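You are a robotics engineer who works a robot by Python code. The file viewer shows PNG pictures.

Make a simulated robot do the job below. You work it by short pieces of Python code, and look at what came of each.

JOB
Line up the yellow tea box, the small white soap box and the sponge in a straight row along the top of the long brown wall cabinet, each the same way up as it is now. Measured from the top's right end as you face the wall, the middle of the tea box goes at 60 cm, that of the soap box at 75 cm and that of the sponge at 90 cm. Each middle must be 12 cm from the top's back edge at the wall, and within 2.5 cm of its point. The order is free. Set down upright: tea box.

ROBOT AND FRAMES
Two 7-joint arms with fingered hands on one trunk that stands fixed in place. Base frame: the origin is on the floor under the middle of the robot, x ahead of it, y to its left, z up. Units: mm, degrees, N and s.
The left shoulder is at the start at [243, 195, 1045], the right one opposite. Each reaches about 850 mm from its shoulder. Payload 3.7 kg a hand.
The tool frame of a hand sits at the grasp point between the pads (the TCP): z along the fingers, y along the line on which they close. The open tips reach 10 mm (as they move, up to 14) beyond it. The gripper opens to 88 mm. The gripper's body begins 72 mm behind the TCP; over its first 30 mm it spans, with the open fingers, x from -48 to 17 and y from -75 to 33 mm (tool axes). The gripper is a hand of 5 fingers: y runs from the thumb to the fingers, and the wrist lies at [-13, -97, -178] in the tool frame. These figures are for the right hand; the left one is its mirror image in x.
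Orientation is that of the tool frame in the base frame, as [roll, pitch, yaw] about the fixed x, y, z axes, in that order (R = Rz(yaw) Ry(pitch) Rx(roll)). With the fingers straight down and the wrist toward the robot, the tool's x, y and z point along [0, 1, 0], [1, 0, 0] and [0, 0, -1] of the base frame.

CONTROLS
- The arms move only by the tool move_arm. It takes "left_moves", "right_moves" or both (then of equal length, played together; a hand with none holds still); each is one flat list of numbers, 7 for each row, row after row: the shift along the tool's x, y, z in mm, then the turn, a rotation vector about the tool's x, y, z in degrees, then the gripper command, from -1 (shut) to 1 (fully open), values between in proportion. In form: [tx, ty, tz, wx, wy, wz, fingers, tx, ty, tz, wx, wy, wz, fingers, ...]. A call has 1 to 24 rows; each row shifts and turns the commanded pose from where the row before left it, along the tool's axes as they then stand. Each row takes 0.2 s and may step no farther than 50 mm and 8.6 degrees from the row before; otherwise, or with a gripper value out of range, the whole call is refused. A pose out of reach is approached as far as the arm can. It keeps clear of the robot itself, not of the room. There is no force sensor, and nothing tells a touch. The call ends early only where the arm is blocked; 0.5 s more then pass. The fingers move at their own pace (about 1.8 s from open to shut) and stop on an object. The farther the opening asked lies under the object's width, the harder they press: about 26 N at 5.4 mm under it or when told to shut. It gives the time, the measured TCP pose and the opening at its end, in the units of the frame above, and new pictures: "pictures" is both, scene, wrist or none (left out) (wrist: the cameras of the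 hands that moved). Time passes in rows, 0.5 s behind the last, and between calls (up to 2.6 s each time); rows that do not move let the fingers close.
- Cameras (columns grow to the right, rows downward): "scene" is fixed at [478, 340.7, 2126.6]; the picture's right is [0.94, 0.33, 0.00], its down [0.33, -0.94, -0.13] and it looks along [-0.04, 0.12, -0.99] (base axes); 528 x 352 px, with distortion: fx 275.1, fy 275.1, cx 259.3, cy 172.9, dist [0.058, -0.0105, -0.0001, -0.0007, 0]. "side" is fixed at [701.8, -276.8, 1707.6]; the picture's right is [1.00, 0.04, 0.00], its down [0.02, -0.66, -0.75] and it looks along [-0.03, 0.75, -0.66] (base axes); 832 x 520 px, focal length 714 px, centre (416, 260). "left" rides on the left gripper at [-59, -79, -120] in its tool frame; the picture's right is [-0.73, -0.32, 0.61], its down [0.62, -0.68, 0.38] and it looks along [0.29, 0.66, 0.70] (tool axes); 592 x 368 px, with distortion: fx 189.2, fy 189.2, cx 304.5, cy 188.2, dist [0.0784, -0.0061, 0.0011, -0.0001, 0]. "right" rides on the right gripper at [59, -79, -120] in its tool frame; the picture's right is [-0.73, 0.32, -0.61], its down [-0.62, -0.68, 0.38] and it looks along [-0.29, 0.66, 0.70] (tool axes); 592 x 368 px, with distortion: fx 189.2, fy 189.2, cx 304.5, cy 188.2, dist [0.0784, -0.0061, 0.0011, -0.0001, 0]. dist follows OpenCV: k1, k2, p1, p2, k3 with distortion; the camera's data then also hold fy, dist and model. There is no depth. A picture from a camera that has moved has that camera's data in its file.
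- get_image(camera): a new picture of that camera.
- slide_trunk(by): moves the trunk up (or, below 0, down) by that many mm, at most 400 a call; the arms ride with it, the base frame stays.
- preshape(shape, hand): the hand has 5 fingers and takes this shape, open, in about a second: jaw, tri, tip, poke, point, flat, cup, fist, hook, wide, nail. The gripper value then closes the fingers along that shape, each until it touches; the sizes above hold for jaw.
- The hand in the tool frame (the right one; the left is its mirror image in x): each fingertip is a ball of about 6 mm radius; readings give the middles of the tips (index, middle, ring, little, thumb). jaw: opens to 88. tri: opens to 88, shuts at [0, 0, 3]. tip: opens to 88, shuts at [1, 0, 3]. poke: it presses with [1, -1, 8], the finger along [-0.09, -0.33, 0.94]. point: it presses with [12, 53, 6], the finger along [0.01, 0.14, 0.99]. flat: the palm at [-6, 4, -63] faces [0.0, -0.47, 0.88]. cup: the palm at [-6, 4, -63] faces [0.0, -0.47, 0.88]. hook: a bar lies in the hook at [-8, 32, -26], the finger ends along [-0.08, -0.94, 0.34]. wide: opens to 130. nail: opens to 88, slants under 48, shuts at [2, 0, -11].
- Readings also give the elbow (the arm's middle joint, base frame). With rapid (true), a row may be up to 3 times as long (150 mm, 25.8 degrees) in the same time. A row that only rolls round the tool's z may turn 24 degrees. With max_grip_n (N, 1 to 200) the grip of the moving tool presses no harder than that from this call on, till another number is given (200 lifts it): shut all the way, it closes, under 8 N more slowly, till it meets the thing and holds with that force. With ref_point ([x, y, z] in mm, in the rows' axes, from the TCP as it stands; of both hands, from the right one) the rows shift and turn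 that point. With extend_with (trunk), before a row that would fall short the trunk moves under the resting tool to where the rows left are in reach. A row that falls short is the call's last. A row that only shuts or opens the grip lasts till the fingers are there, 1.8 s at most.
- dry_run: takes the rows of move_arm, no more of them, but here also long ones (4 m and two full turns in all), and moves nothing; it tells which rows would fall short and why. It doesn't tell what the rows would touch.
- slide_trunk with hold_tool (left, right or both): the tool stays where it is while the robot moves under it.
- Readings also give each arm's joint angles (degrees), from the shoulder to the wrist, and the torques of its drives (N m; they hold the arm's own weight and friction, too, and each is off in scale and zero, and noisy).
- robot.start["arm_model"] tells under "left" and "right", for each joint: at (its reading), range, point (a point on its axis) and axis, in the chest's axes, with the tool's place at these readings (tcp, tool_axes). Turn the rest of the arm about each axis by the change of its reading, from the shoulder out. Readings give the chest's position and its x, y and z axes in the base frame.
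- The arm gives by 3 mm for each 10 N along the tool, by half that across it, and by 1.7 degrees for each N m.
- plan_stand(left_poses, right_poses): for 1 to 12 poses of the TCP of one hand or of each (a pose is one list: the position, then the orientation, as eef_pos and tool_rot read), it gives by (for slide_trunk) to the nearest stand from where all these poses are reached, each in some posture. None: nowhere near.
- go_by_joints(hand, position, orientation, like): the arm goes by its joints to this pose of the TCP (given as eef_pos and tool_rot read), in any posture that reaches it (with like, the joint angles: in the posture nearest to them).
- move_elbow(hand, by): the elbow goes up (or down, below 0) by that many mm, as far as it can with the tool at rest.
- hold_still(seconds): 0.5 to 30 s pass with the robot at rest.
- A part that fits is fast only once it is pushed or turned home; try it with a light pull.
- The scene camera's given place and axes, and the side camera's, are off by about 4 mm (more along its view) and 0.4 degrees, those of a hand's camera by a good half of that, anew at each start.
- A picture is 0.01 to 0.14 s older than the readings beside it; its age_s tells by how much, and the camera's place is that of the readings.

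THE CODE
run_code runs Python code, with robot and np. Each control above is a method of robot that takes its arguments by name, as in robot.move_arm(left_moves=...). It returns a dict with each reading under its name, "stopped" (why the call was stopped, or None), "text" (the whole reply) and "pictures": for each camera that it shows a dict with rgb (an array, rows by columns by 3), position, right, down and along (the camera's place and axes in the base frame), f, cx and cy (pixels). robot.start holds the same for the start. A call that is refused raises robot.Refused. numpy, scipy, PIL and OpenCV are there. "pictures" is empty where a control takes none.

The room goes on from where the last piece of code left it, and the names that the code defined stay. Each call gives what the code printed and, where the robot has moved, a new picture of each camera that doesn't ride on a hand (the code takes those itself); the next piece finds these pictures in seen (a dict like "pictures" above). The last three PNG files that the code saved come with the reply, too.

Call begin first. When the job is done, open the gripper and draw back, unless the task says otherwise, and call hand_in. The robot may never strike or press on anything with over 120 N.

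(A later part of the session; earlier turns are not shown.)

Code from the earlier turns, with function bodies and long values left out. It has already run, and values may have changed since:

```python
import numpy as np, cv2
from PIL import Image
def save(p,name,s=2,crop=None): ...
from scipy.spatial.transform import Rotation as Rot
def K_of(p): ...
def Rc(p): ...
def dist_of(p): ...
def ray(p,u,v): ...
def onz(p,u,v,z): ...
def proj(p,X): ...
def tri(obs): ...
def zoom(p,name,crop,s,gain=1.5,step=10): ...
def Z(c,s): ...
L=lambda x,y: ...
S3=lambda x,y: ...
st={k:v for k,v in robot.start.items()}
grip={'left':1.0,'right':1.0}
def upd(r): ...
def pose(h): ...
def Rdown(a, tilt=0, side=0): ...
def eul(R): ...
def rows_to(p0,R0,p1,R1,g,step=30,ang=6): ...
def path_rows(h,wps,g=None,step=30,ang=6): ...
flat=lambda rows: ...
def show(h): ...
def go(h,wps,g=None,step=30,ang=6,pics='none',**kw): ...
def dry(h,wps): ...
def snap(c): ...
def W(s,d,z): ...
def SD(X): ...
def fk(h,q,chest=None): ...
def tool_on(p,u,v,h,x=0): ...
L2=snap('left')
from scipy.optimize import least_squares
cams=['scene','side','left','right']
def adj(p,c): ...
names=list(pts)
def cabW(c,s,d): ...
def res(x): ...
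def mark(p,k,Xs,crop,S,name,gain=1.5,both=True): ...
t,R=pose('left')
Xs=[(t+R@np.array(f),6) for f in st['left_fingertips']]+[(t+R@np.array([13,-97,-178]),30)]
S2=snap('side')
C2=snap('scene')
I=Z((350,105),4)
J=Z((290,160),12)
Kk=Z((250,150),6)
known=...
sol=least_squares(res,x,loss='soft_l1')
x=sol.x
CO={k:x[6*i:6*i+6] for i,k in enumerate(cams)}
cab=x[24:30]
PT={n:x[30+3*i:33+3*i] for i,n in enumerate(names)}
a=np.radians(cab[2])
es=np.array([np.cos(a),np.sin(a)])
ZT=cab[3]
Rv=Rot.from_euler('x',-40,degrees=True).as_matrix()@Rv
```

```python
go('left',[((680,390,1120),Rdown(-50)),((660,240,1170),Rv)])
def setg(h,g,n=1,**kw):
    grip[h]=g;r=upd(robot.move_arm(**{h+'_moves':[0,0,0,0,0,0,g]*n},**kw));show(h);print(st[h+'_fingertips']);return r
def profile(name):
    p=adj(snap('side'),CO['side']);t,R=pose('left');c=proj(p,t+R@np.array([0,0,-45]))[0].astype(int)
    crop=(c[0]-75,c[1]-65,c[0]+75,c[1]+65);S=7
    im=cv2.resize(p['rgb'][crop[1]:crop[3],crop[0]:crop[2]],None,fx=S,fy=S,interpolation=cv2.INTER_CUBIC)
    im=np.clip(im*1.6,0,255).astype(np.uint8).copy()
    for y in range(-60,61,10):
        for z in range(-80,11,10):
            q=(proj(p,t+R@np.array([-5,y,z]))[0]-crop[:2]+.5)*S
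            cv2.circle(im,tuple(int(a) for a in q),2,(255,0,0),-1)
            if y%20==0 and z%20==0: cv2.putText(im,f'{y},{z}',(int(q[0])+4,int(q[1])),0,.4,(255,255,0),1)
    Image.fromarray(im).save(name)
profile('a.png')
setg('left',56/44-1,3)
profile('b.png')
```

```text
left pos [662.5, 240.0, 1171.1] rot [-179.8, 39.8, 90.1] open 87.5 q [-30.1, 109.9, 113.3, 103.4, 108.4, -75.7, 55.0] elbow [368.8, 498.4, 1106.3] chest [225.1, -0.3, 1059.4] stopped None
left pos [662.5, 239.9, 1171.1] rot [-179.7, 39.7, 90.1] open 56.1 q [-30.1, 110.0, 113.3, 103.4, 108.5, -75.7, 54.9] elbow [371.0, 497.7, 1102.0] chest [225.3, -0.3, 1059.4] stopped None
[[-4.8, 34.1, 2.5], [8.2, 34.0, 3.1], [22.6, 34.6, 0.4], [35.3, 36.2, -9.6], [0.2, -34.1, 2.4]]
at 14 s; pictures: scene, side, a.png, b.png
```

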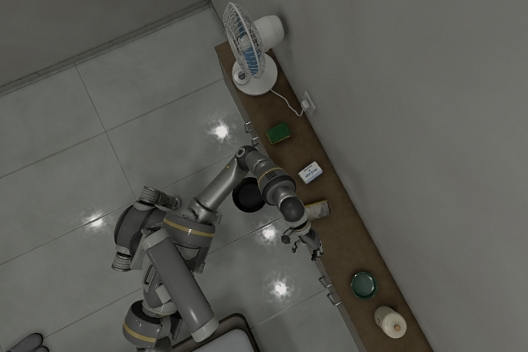

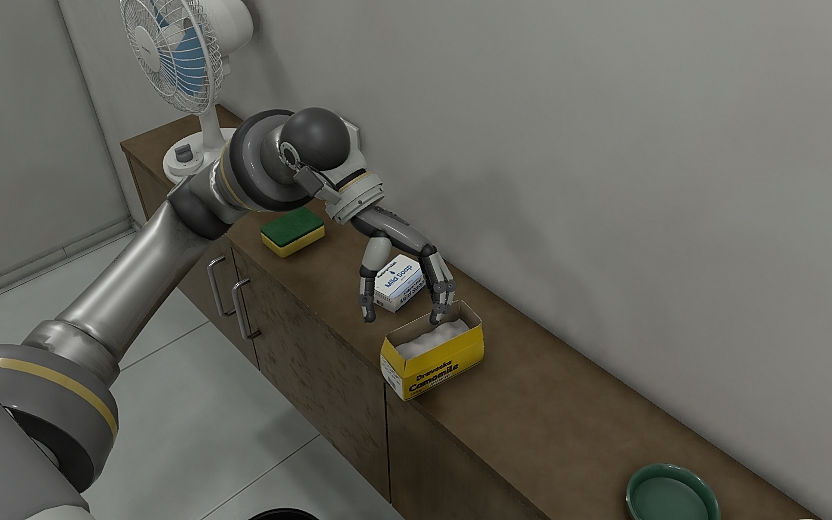

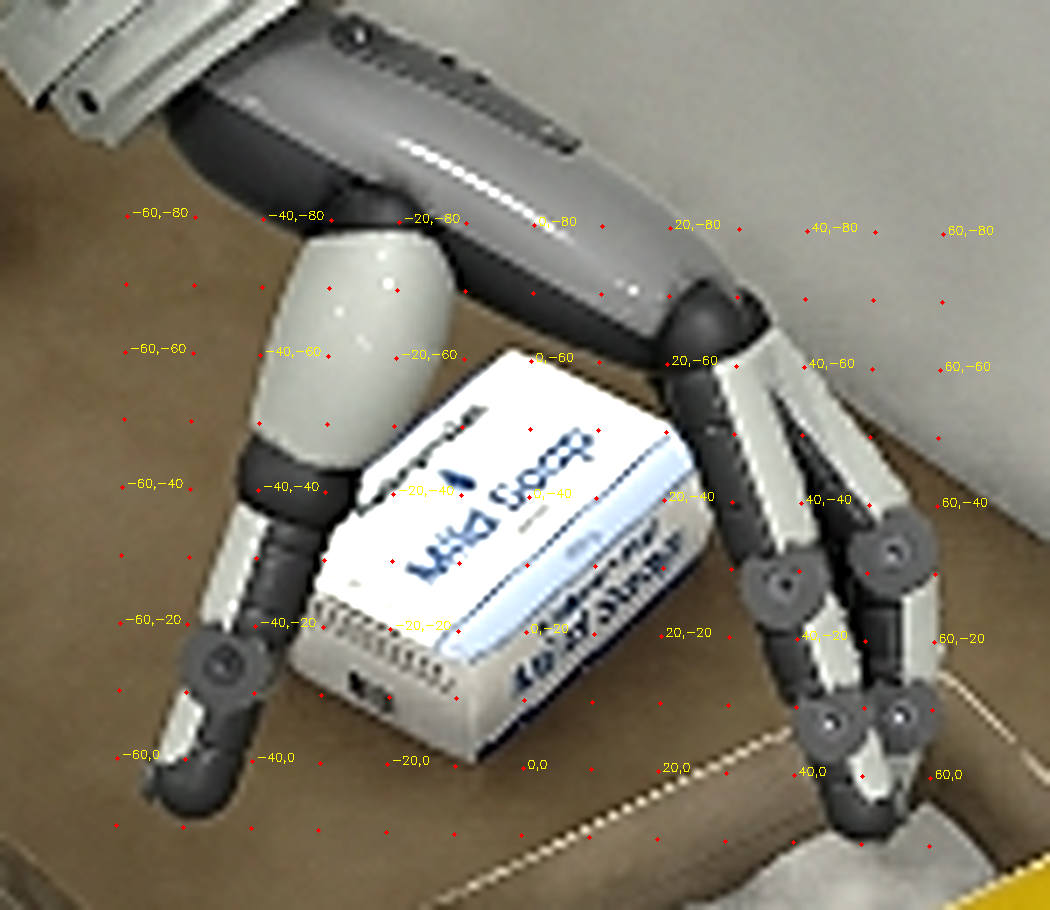

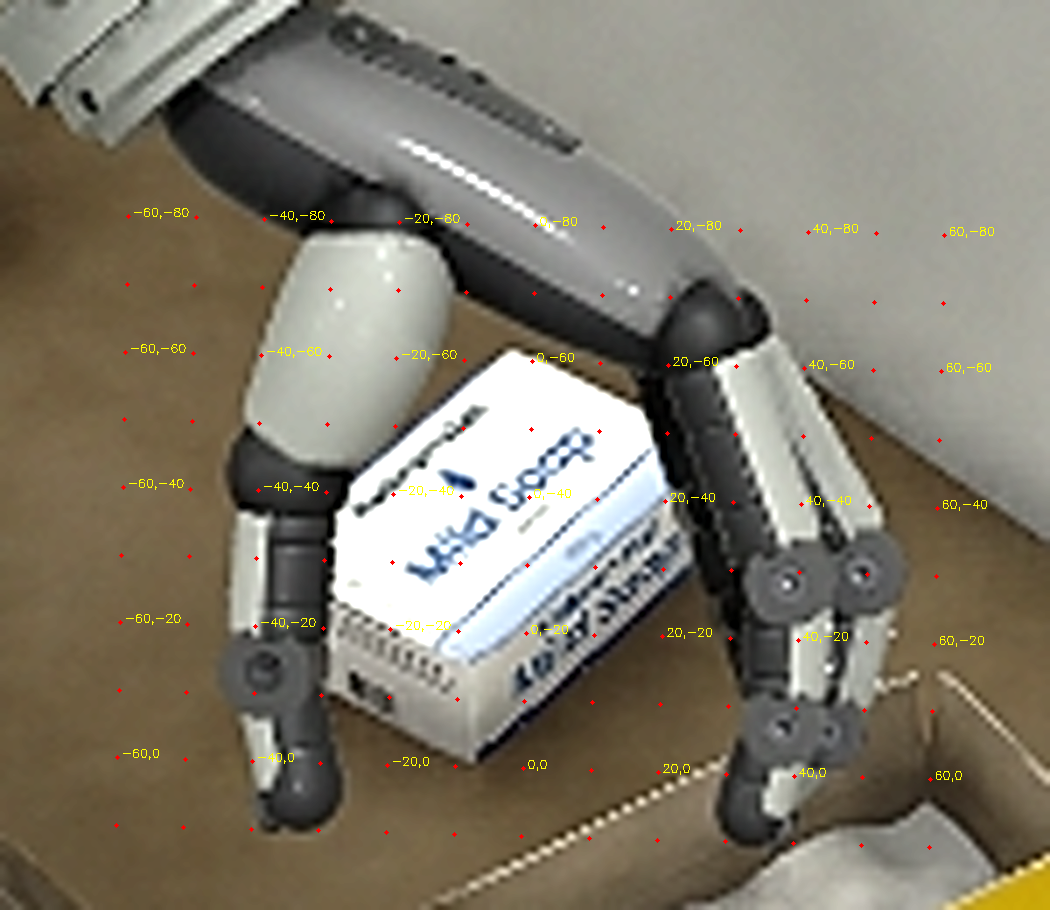

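```python
setg('left',1.0,2)
Rt=Rdown(-55.2);tc=np.array([694.3,394.8])
go('left',[((680,380,1120),Rdown(-50)),((*tc,1050),Rt)])
go('left',[((*tc,1000),Rt)],step=12)
go('left',[((*tc,1000),Rt)],step=12)
L3=snap('left');S3_=snap('side')
def boxw(p,k,c,a,l,w,z0,z1,crop,S,name,gain=1.5):
    pp=adj(p,CO[k]);im=cv2.resize(p['rgb'][crop[1]:crop[3],crop[0]:crop[2]],None,fx=S,fy=S,interpolation=cv2.INTER_CUBIC)
    im=np.clip(im*gain,0,255).astype(np.uint8).copy()
    e=np.array([np.cos(np.radians(a)),np.sin(np.radians(a))]);n=np.array([-e[1],e[0]])
    for z,col in((z0,(255,0,0)),(z1,(0,255,0))):
        cs=[np.array([*(np.array(c[:2])+i*l/2*e+j*w/2*n),z]) for i,j in((-1,-1),(1,-1),(1,1),(-1,1),(-1,-1))]
        P_=np.concatenate([np.linspace(cs[i],cs[i+1],8) for i in range(4)])
        q=(proj(pp,P_)-crop[:2]+.5)*S;cv2.polylines(im,[np.round(q).astype(np.int32)],False,col,1)
    Image.fromarray(im).save(name)
boxw(L3,'left',(695.1,395.5),34.7,124,53,ZT,980,(230,120,490,340),4,'a.png')
zoom(S3_,'b.png',(350,220,520,420),5,step=20)
```

```text
left pos [662.5, 239.9, 1171.1] rot [-179.7, 39.7, 90.1] open 81.3 q [-30.1, 110.0, 113.3, 103.4, 108.5, -75.7, 54.9] elbow [369.7, 499.4, 1102.1] chest [225.3, -0.3, 1059.4] stopped None
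[[-4.9, 47.9, 2.8], [9.5, 50.6, 3.1], [23.9, 50.7, -0.2], [36.1, 49.1, -16.2], [-0.8, -51.4, 0.8]]
left pos [691.5, 394.6, 1048.4] rot [179.6, 0.0, 34.7] open 81.3 q [-40.4, 109.6, 111.2, 80.5, 113.5, -90.8, -38.4] elbow [375.5, 500.0, 1074.1] chest [227.0, -0.7, 1058.9] stopped None
left pos [696.5, 394.8, 999.7] rot [-179.9, -0.2, 34.7] open 81.3 q [-44.6, 106.9, 107.8, 83.9, 113.8, -84.3, -40.9] elbow [368.4, 506.6, 1064.7] chest [227.3, -0.7, 1058.8] stopped None
left pos [694.5, 394.6, 1000.3] rot [-179.9, -0.2, 34.7] open 81.3 q [-44.6, 106.6, 107.7, 84.3, 113.9, -84.2, -40.8] elbow [362.4, 504.2, 1064.2] chest [227.1, -0.7, 1058.8] stopped None
at 26 s; pictures: scene, side, a.png, b.png
```

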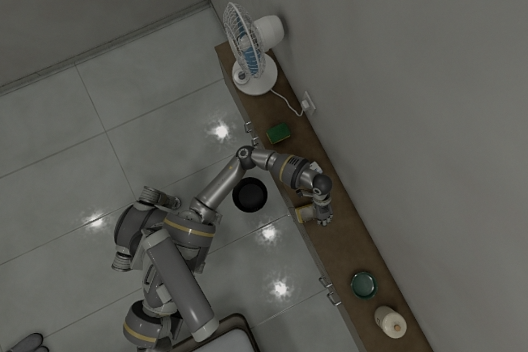

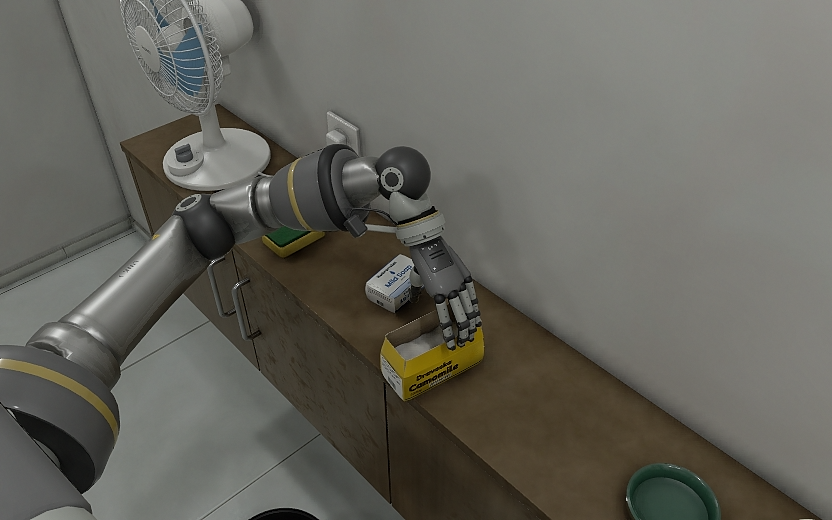

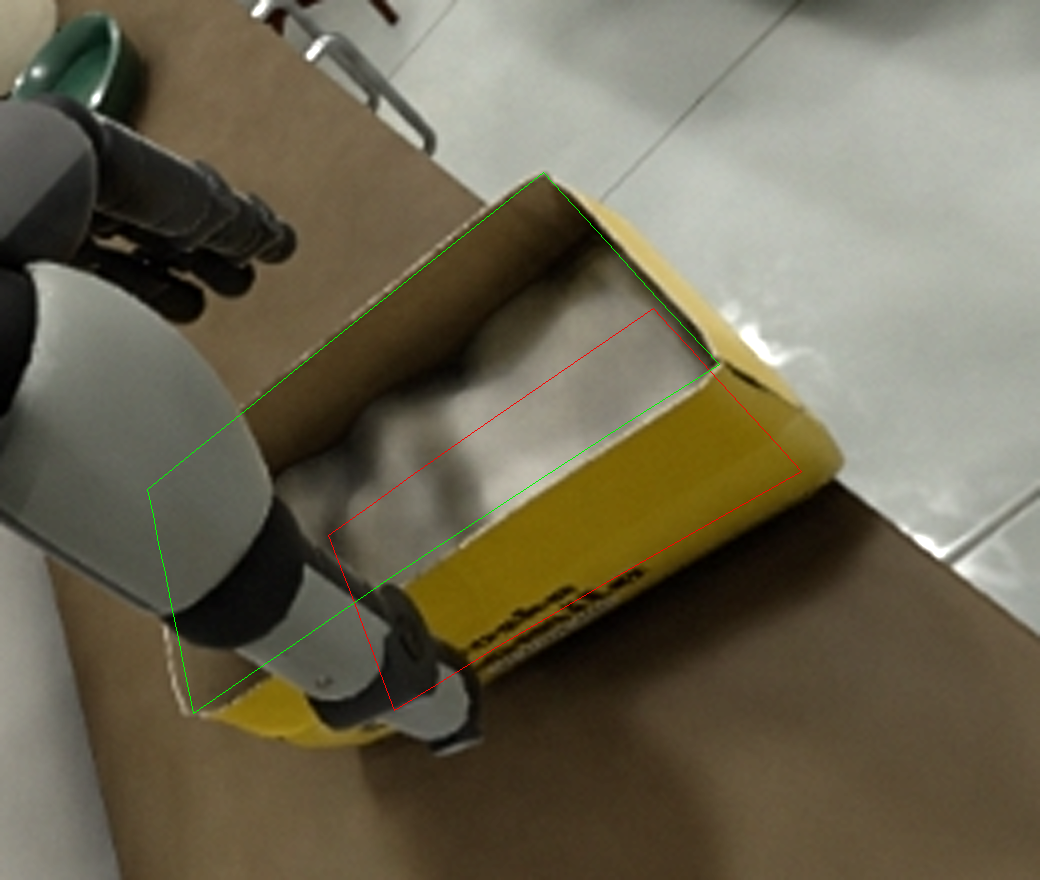

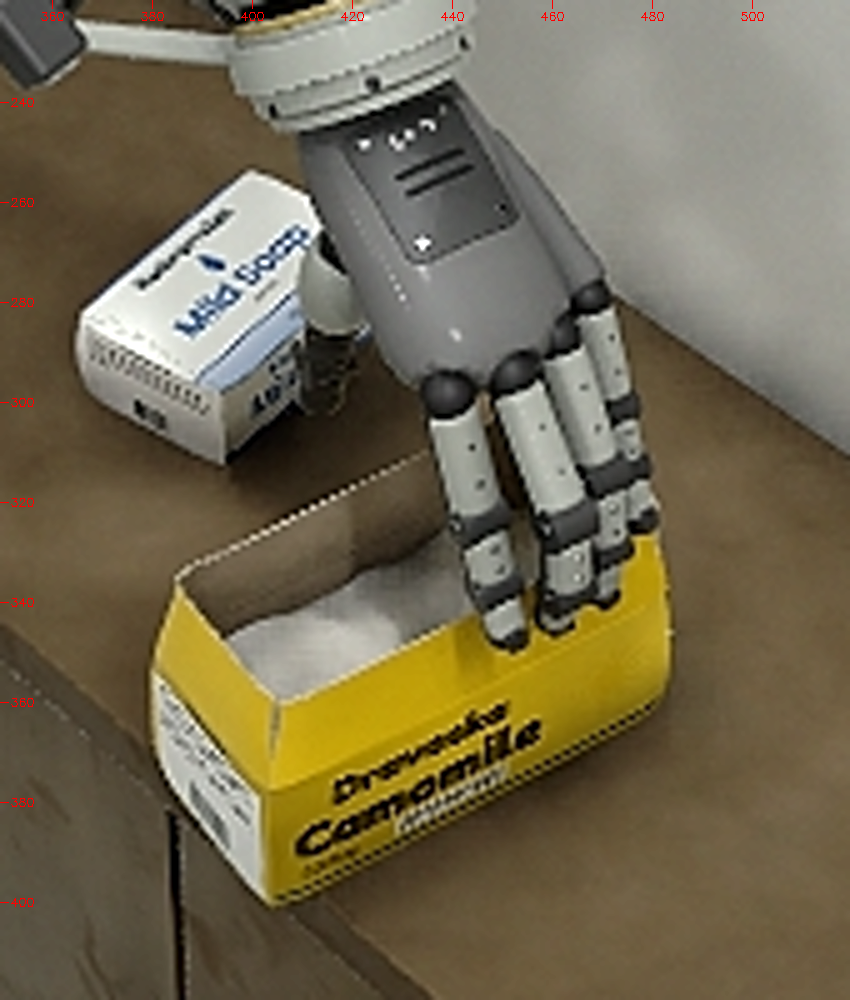

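```python
go('left',[((*tc,955),Rt)],step=9)
L4=snap('left');S4=snap('side')
setg('left',-1,1,max_grip_n=8)
upd(robot.hold_still(seconds=1));show('left');print(st['left_fingertips'])
L5=snap('left');S5=snap('side')
boxw(L4,'left',(695.1,395.5),34.7,124,53,ZT,980,(200,80,520,360),3,'a.png')
boxw(L5,'left',(695.1,395.5),34.7,124,53,ZT,980,(200,80,520,360),3,'b.png')
boxw(S5,'side',(695.1,395.5),34.7,124,53,ZT,980,(350,240,520,420),5,'c.png')
```

```text
left pos [694.4, 395.0, 954.4] rot [180.0, 0.4, 35.1] open 81.3 q [-48.4, 104.1, 104.4, 87.2, 114.8, -77.7, -43.0] elbow [349.7, 511.8, 1053.4] chest [227.1, -0.7, 1058.8] stopped None
left pos [694.7, 395.2, 954.8] rot [-180.0, 0.4, 35.1] open 61.6 q [-48.4, 104.2, 104.4, 87.0, 114.8, -77.8, -43.0] elbow [350.9, 511.2, 1056.0] chest [227.1, -0.7, 1058.9] stopped None
[[-5.2, 36.6, 3.4], [9.0, 37.3, 2.8], [22.6, 35.4, 0.6], [36.1, 41.2, -11.5], [0.0, -37.8, 2.4]]
left pos [693.6, 394.7, 955.3] rot [-180.0, 0.4, 35.1] open 60.2 q [-48.3, 104.3, 104.4, 87.0, 114.8, -77.8, -43.0] elbow [351.8, 509.4, 1054.0] chest [227.2, -0.7, 1058.8] stopped None
[[-5.0, 35.6, 3.4], [8.9, 36.5, 3.6], [22.6, 35.4, 0.6], [34.5, 36.2, -10.9], [0.0, -37.8, 2.4]]
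at 33 s; pictures: scene, side, a.png, b.png, c.png
```

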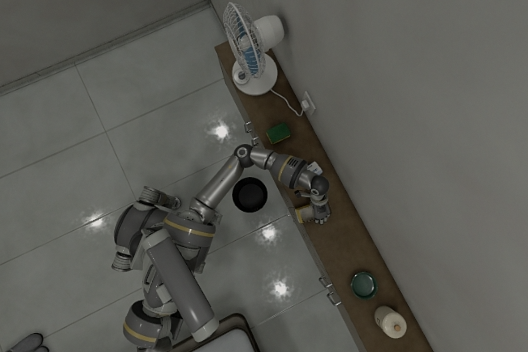

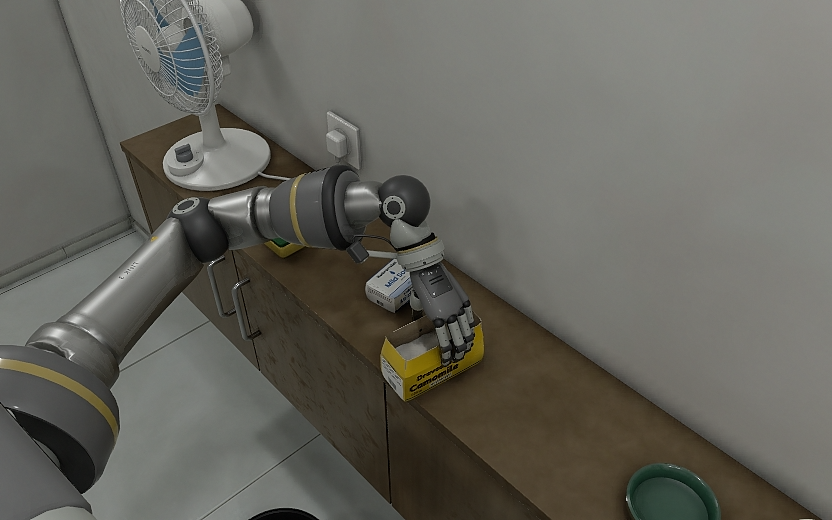

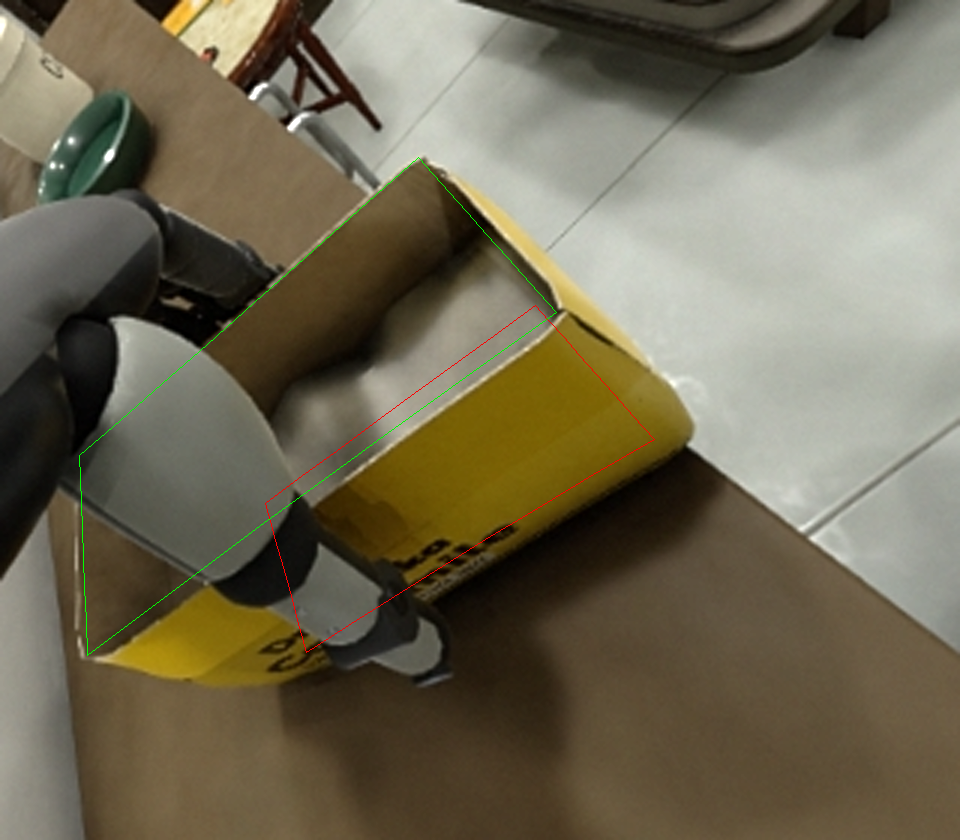

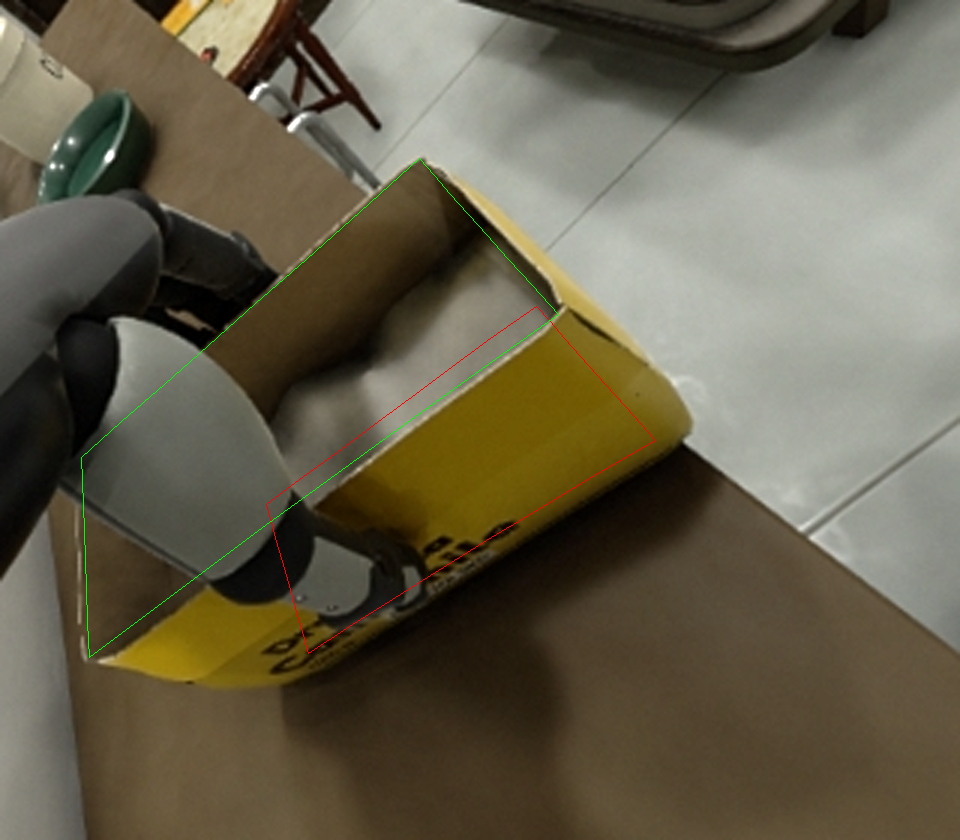

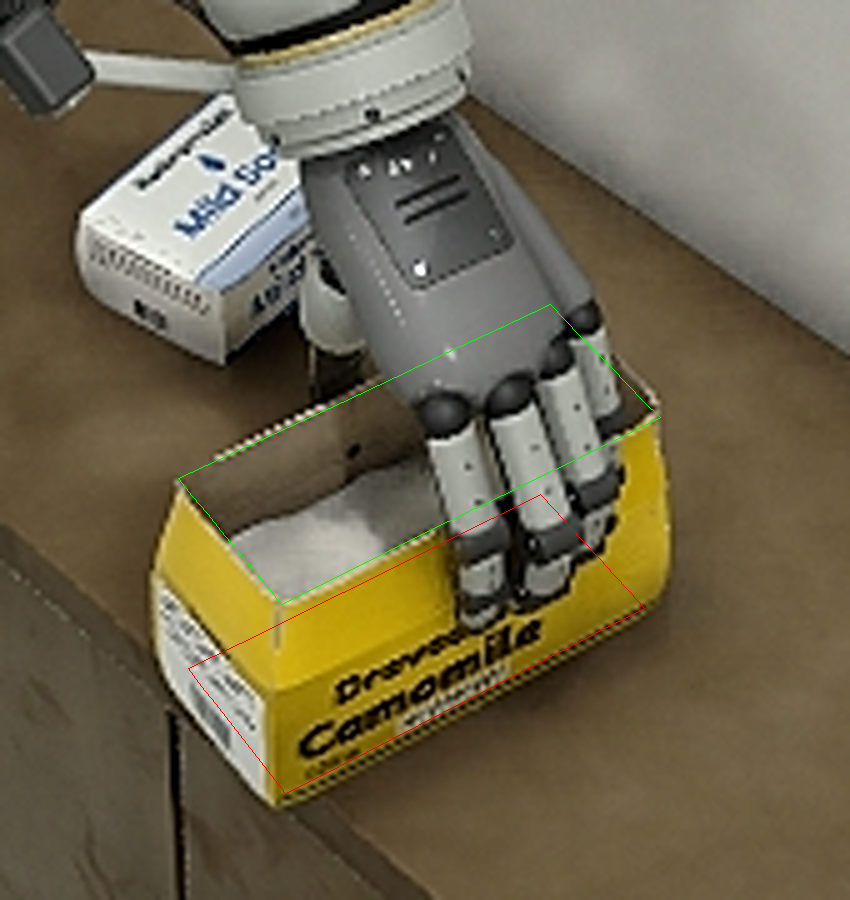

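```python
gp,gR=pose('left')
go('left',[(gp+[0,0,22],gR)],step=5)
L6=snap('left');S6=snap('side');t,R=pose('left');dz=t-gp
boxw(L6,'left',np.array((695.1,395.5))+dz[:2],34.7,124,53,ZT+dz[2],980+dz[2],(200,80,520,360),3,'b.png')
boxw(S6,'side',np.array((695.1,395.5))+dz[:2],34.7,124,53,ZT+dz[2],980+dz[2],(350,240,520,420),5,'c.png')
```

```text
left pos [696.1, 395.2, 977.0] rot [179.9, 0.3, 35.0] open 54.4 q [-45.5, 105.4, 104.8, 85.5, 114.8, -80.7, -41.8] elbow [356.7, 510.0, 1060.3] chest [227.3, -0.6, 1058.8] stopped None
at 34 s; pictures: scene, side, b.png, c.png
```

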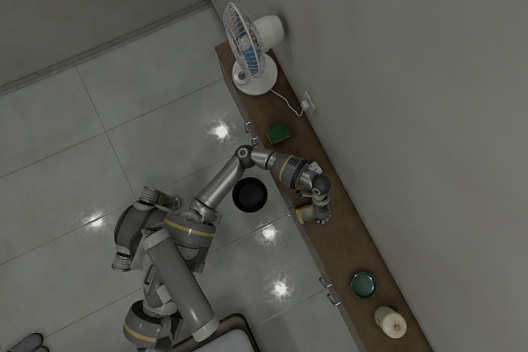

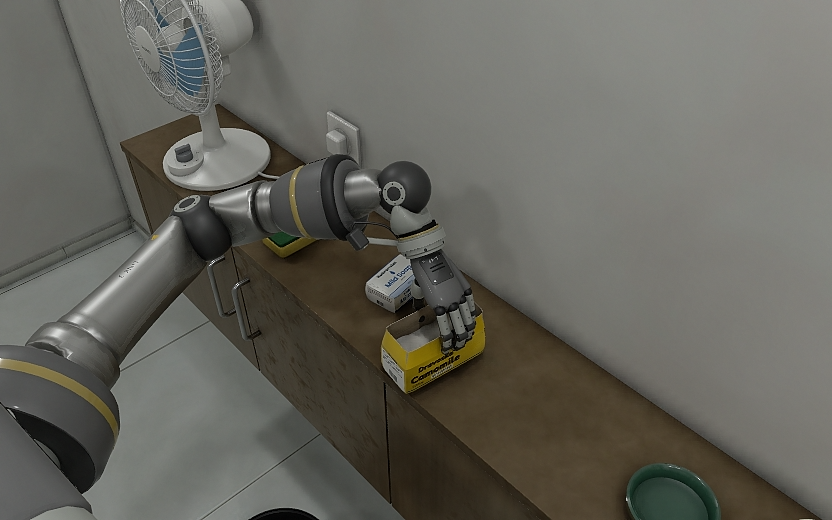

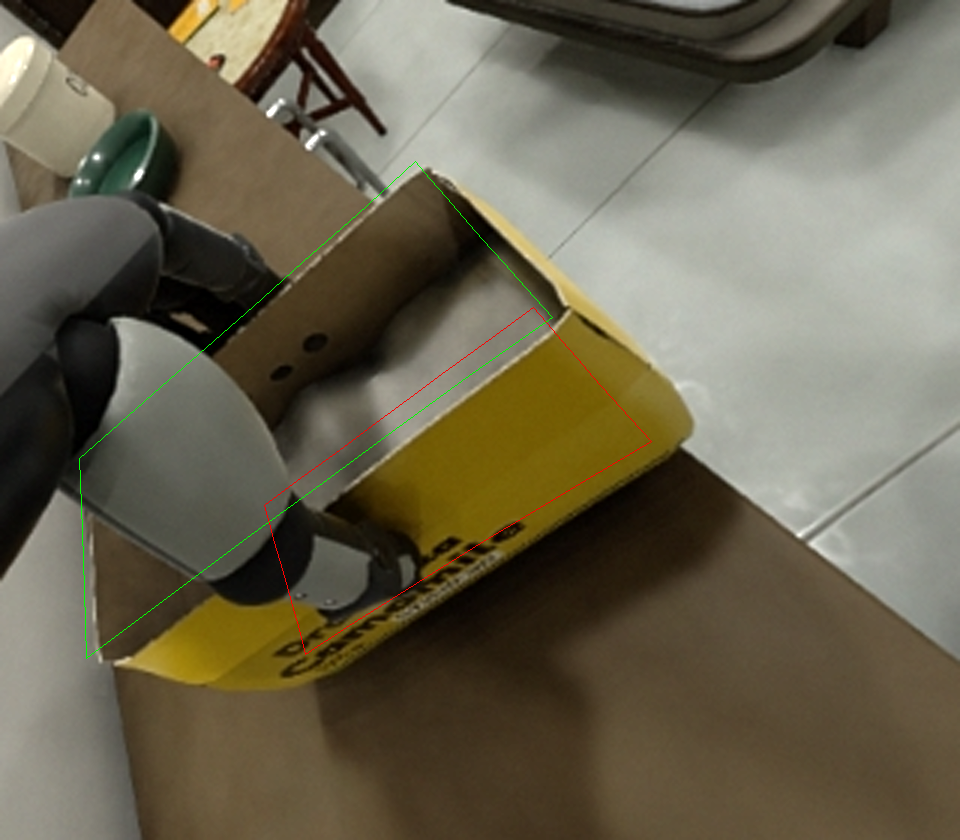

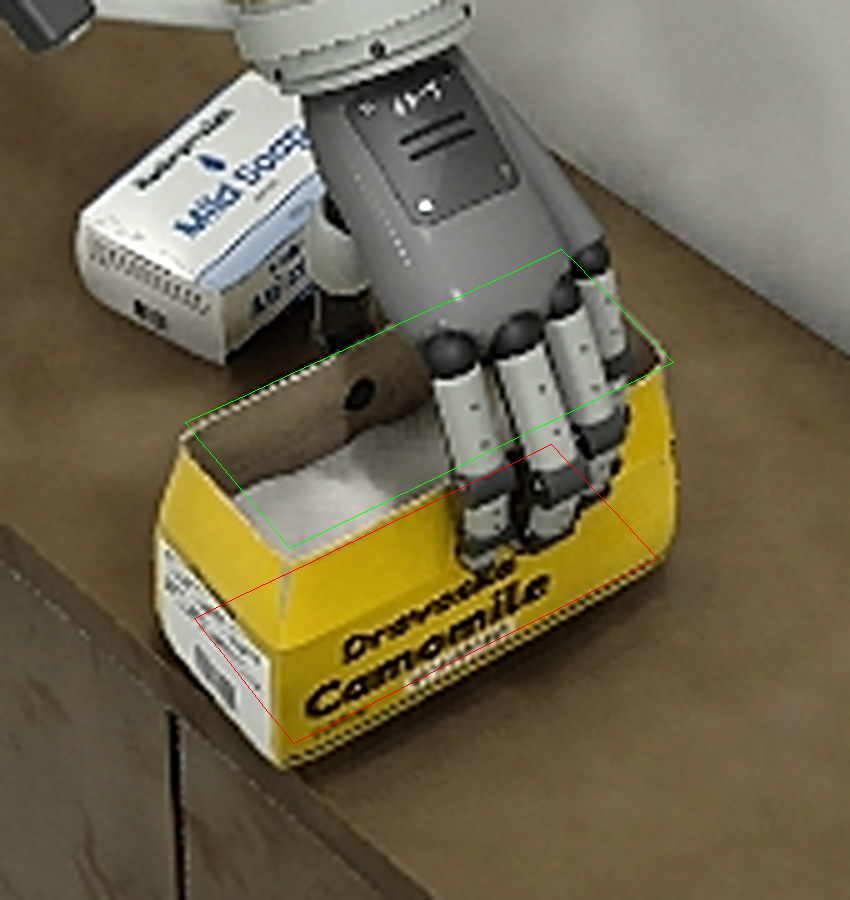

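```python
upd(robot.hold_still(seconds=0.5));show('left');print(st['left_fingertips'])
L7=snap('left');S7=snap('side');t,R=pose('left');dz=t-gp
boxw(L7,'left',np.array((695.1,395.5))+dz[:2],34.7,124,53,ZT+dz[2],980+dz[2],(200,80,520,360),3,'b.png')
boxw(S7,'side',np.array((695.1,395.5))+dz[:2],34.7,124,53,ZT+dz[2],980+dz[2],(350,240,520,420),5,'c.png')
```

```text
left pos [696.1, 395.0, 976.7] rot [179.9, 0.3, 35.0] open 54.4 q [-45.5, 105.4, 104.7, 85.6, 114.8, -80.7, -41.8] elbow [356.7, 510.0, 1060.3] chest [227.3, -0.6, 1058.8] stopped None
[[-4.7, 34.0, 2.7], [8.7, 34.5, 2.9], [22.4, 34.5, 0.0], [35.8, 33.5, -10.2], [0.2, -34.8, 2.3]]
at 35 s; pictures: scene, side, b.png, c.png
```

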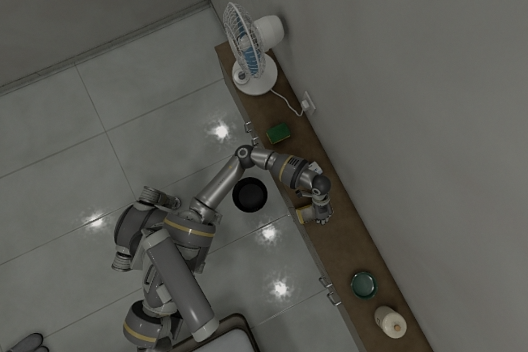

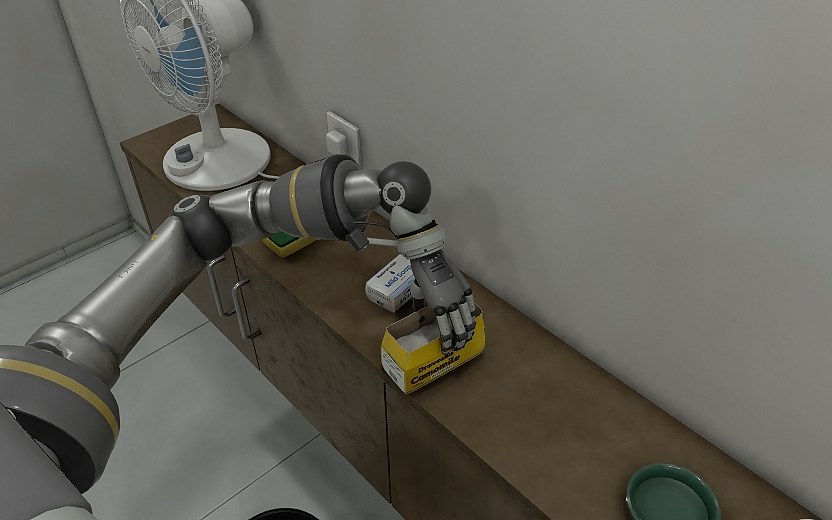

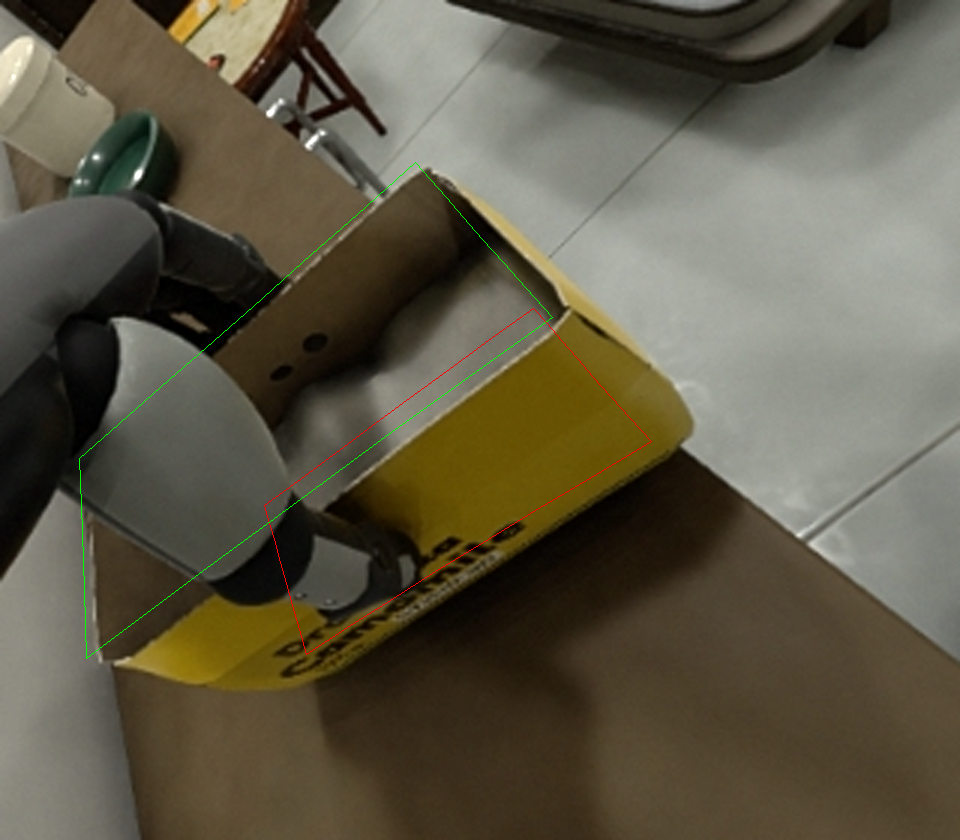

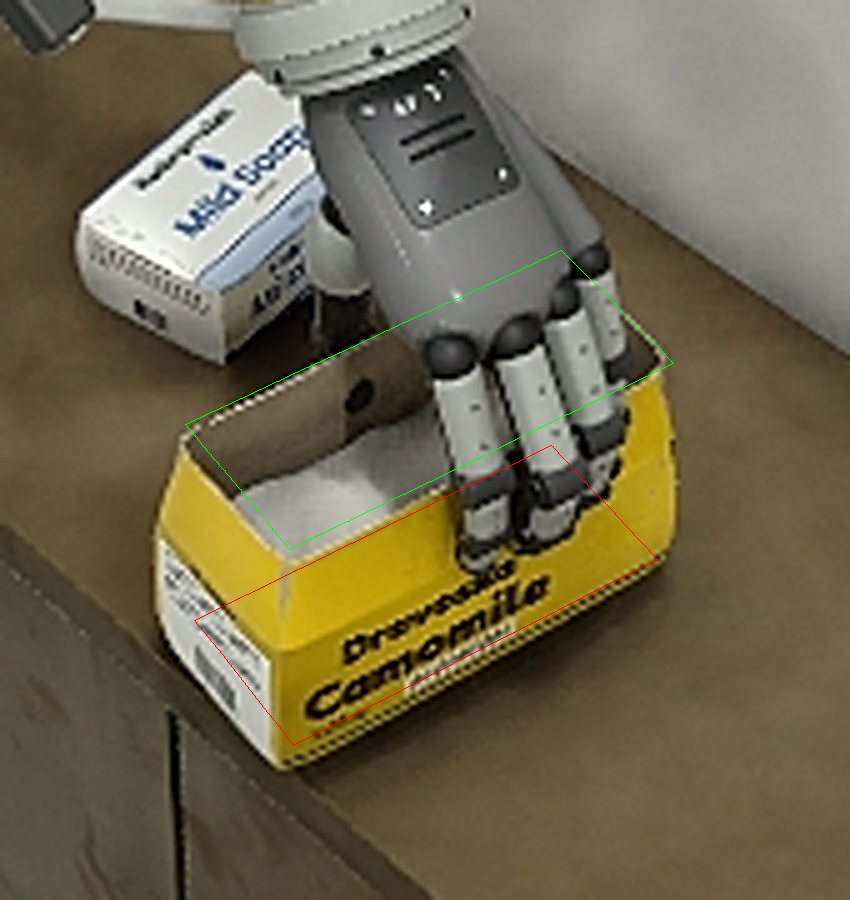

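```python
Rp=Rdown(-44.8)
go('left',[(W(740,135,978),Rdown(-50)),(W(600,121,978),Rp)],step=14,ang=3)
L8=snap('left');S8=snap('side');t,R=pose('left');print(SD(t))
boxw(L8,'left',W(600,120,0),44.9,124,53,ZT+t[2]-959,980+t[2]-959,(200,80,520,360),3,'b.png')
boxw(S8,'side',W(600,120,0),44.9,124,53,ZT+t[2]-959,980+t[2]-959,(460,290,650,470),5,'c.png')
```

```text
left pos [869.4, 299.1, 977.8] rot [180.0, -0.2, 45.3] open 55.9 q [-42.3, 138.6, 100.2, 50.7, 105.8, -73.9, -36.1] elbow [511.8, 393.4, 1084.7] chest [226.9, -0.5, 1059.2] stopped None
[600.21 122.3  977.8 ]
at 38 s; pictures: scene, side, b.png, c.png
```

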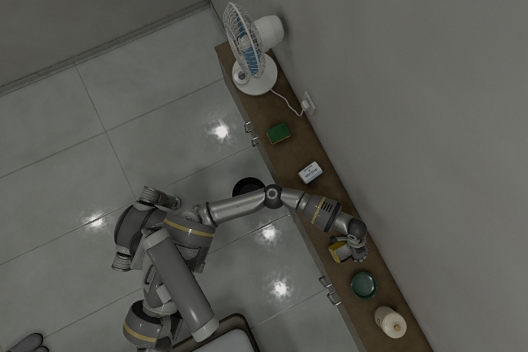

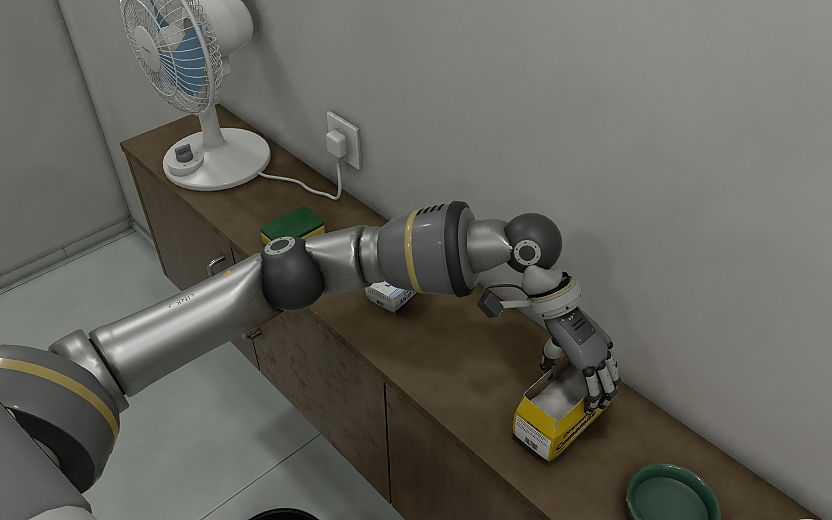

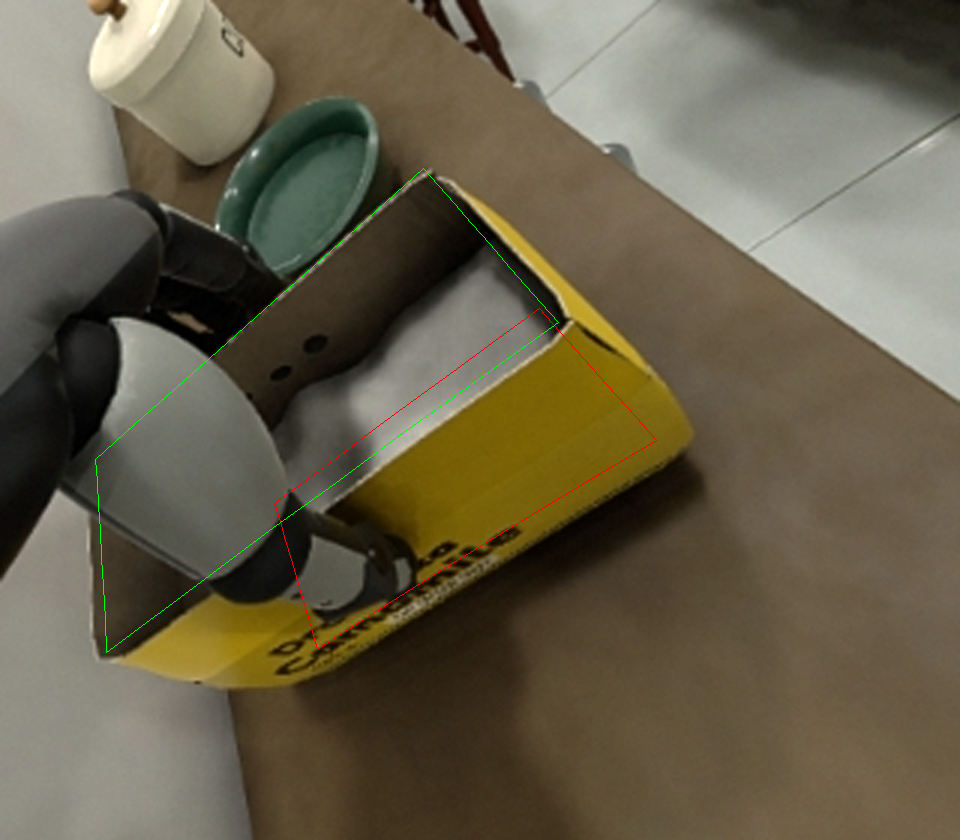

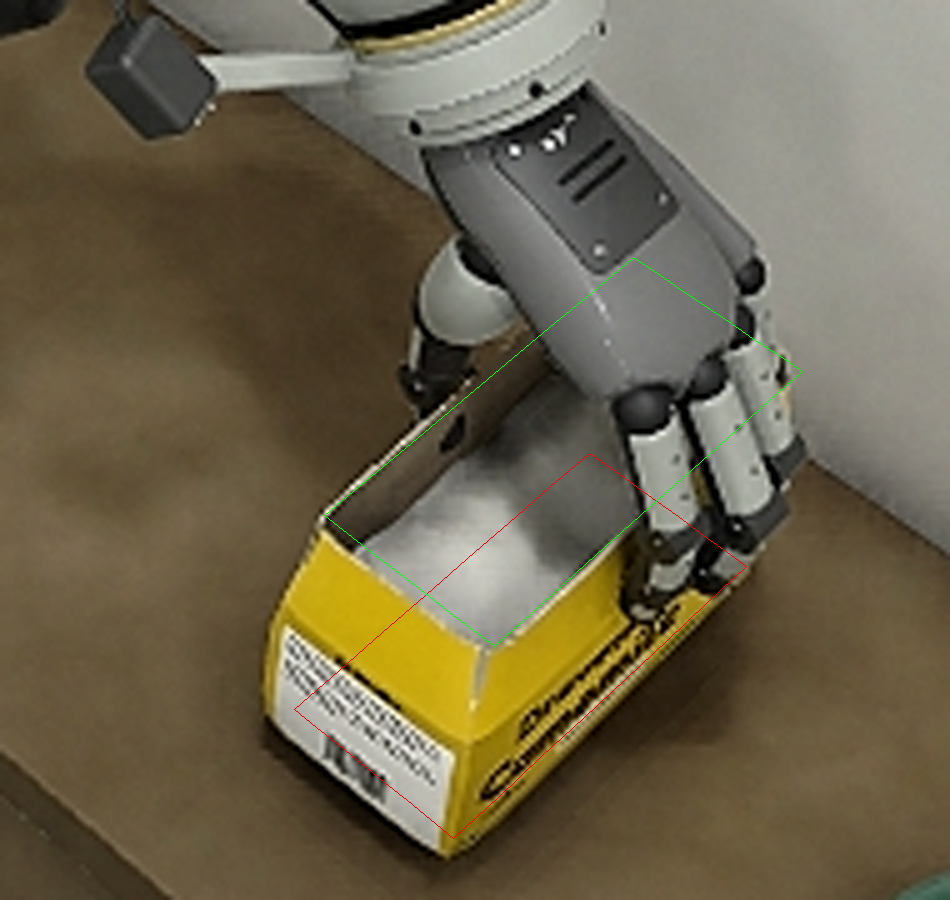

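```python
go('left',[(W(599,121,957),Rp)],step=4)
L9=snap('left');S9=snap('side')
boxw(S9,'side',W(600,120,0),44.9,124,53,ZT,980,(460,290,650,480),5,'a.png')
boxw(L9,'left',W(600,120,0),44.9,124,53,ZT,980,(200,80,520,360),3,'b.png')
```

```text
left pos [869.6, 300.9, 958.4] rot [179.9, 0.2, 45.2] open 54.7 q [-44.2, 138.5, 99.9, 50.5, 106.4, -72.3, -37.0] elbow [510.8, 391.9, 1075.4] chest [226.6, -0.7, 1059.4] stopped None
at 40 s; pictures: scene, side, a.png, b.png
```

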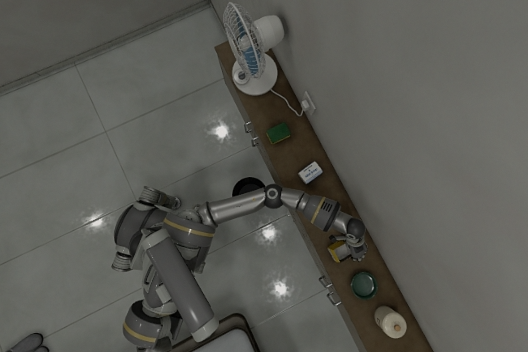

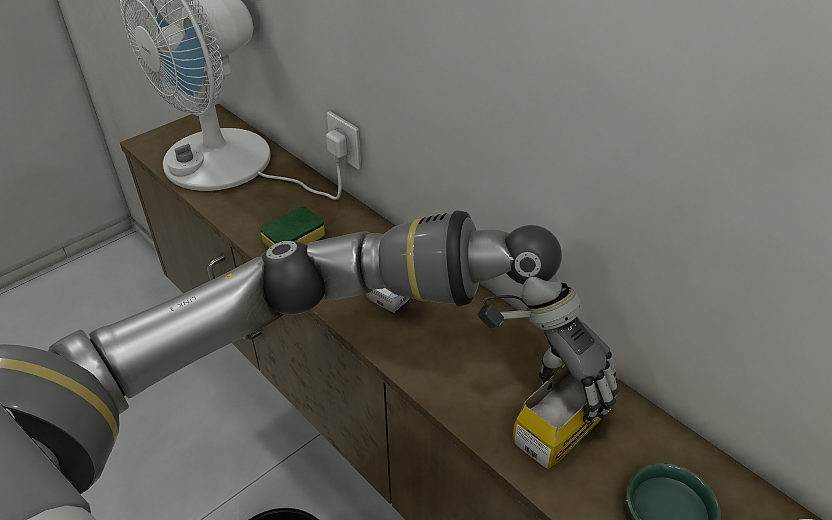

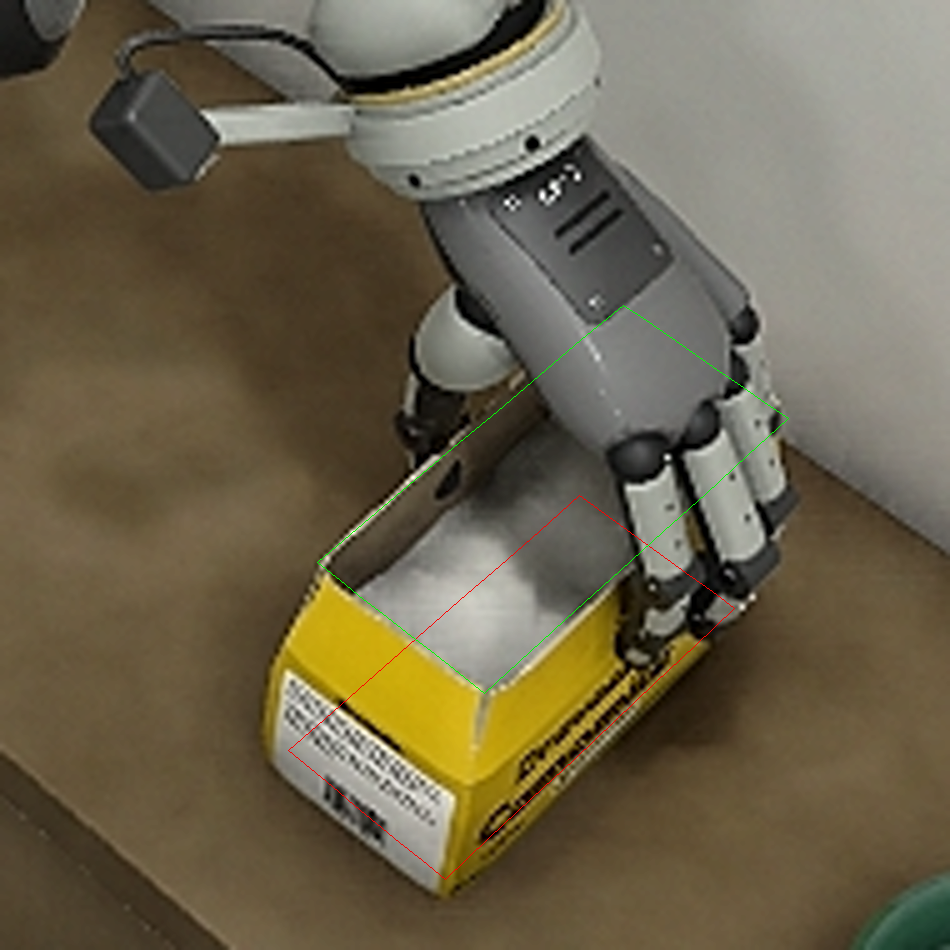

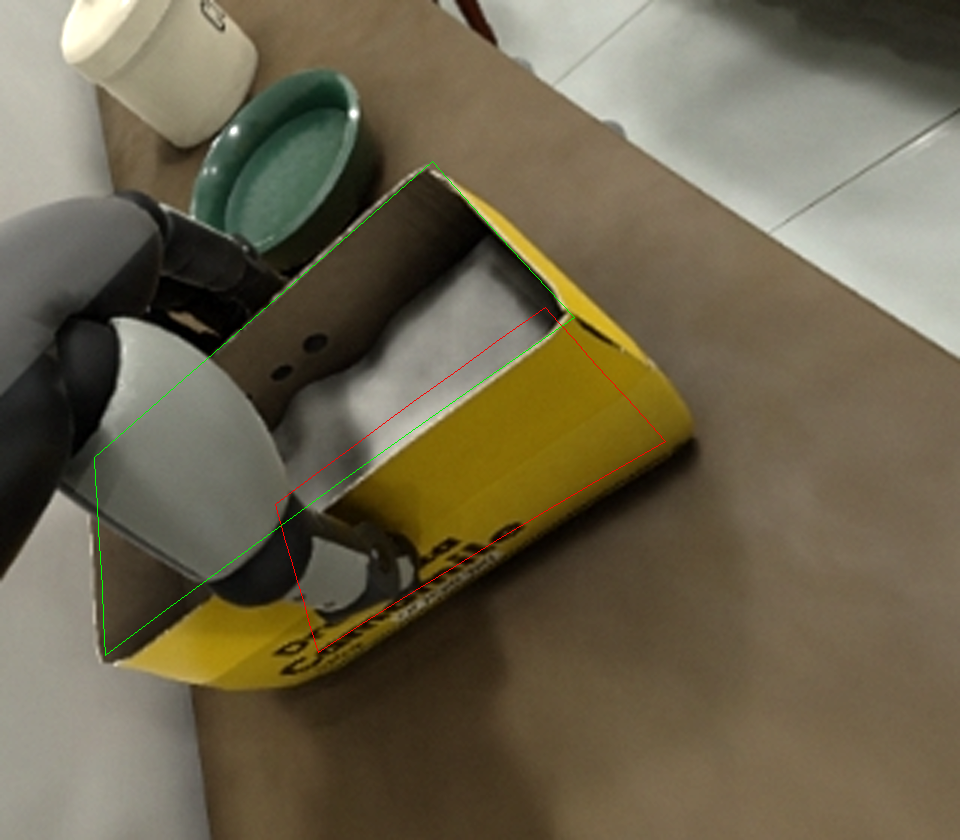

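```python
setg('left',1.0,5)
t,R=pose('left')
go('left',[(t+[0,0,85],R)],step=10)
L10=snap('left');S10=snap('side')
boxw(S10,'side',W(600,120,0),44.9,124,53,ZT,980,(460,290,650,480),5,'a.png')
boxw(L10,'left',W(600,120,0),44.9,124,53,ZT,980,(200,80,520,360),3,'b.png')
```

```text
left pos [869.6, 299.6, 957.0] rot [-179.9, 0.3, 45.3] open 87.3 q [-44.2, 138.5, 99.8, 50.5, 106.4, -72.4, -37.0] elbow [509.0, 391.8, 1074.2] chest [226.9, -0.7, 1059.2] stopped None
[[-4.6, 50.0, 2.0], [8.2, 49.9, 2.3], [23.4, 51.5, -0.3], [35.9, 47.7, -16.0], [0.2, -49.8, 0.8]]
left pos [870.5, 298.8, 1041.9] rot [-179.9, 0.3, 45.2] open 87.3 q [-35.1, 143.8, 99.2, 40.4, 107.5, -81.0, -38.3] elbow [518.7, 368.3, 1119.1] chest [226.8, -0.5, 1059.2] stopped None
at 45 s; pictures: scene, side, a.png, b.png
```

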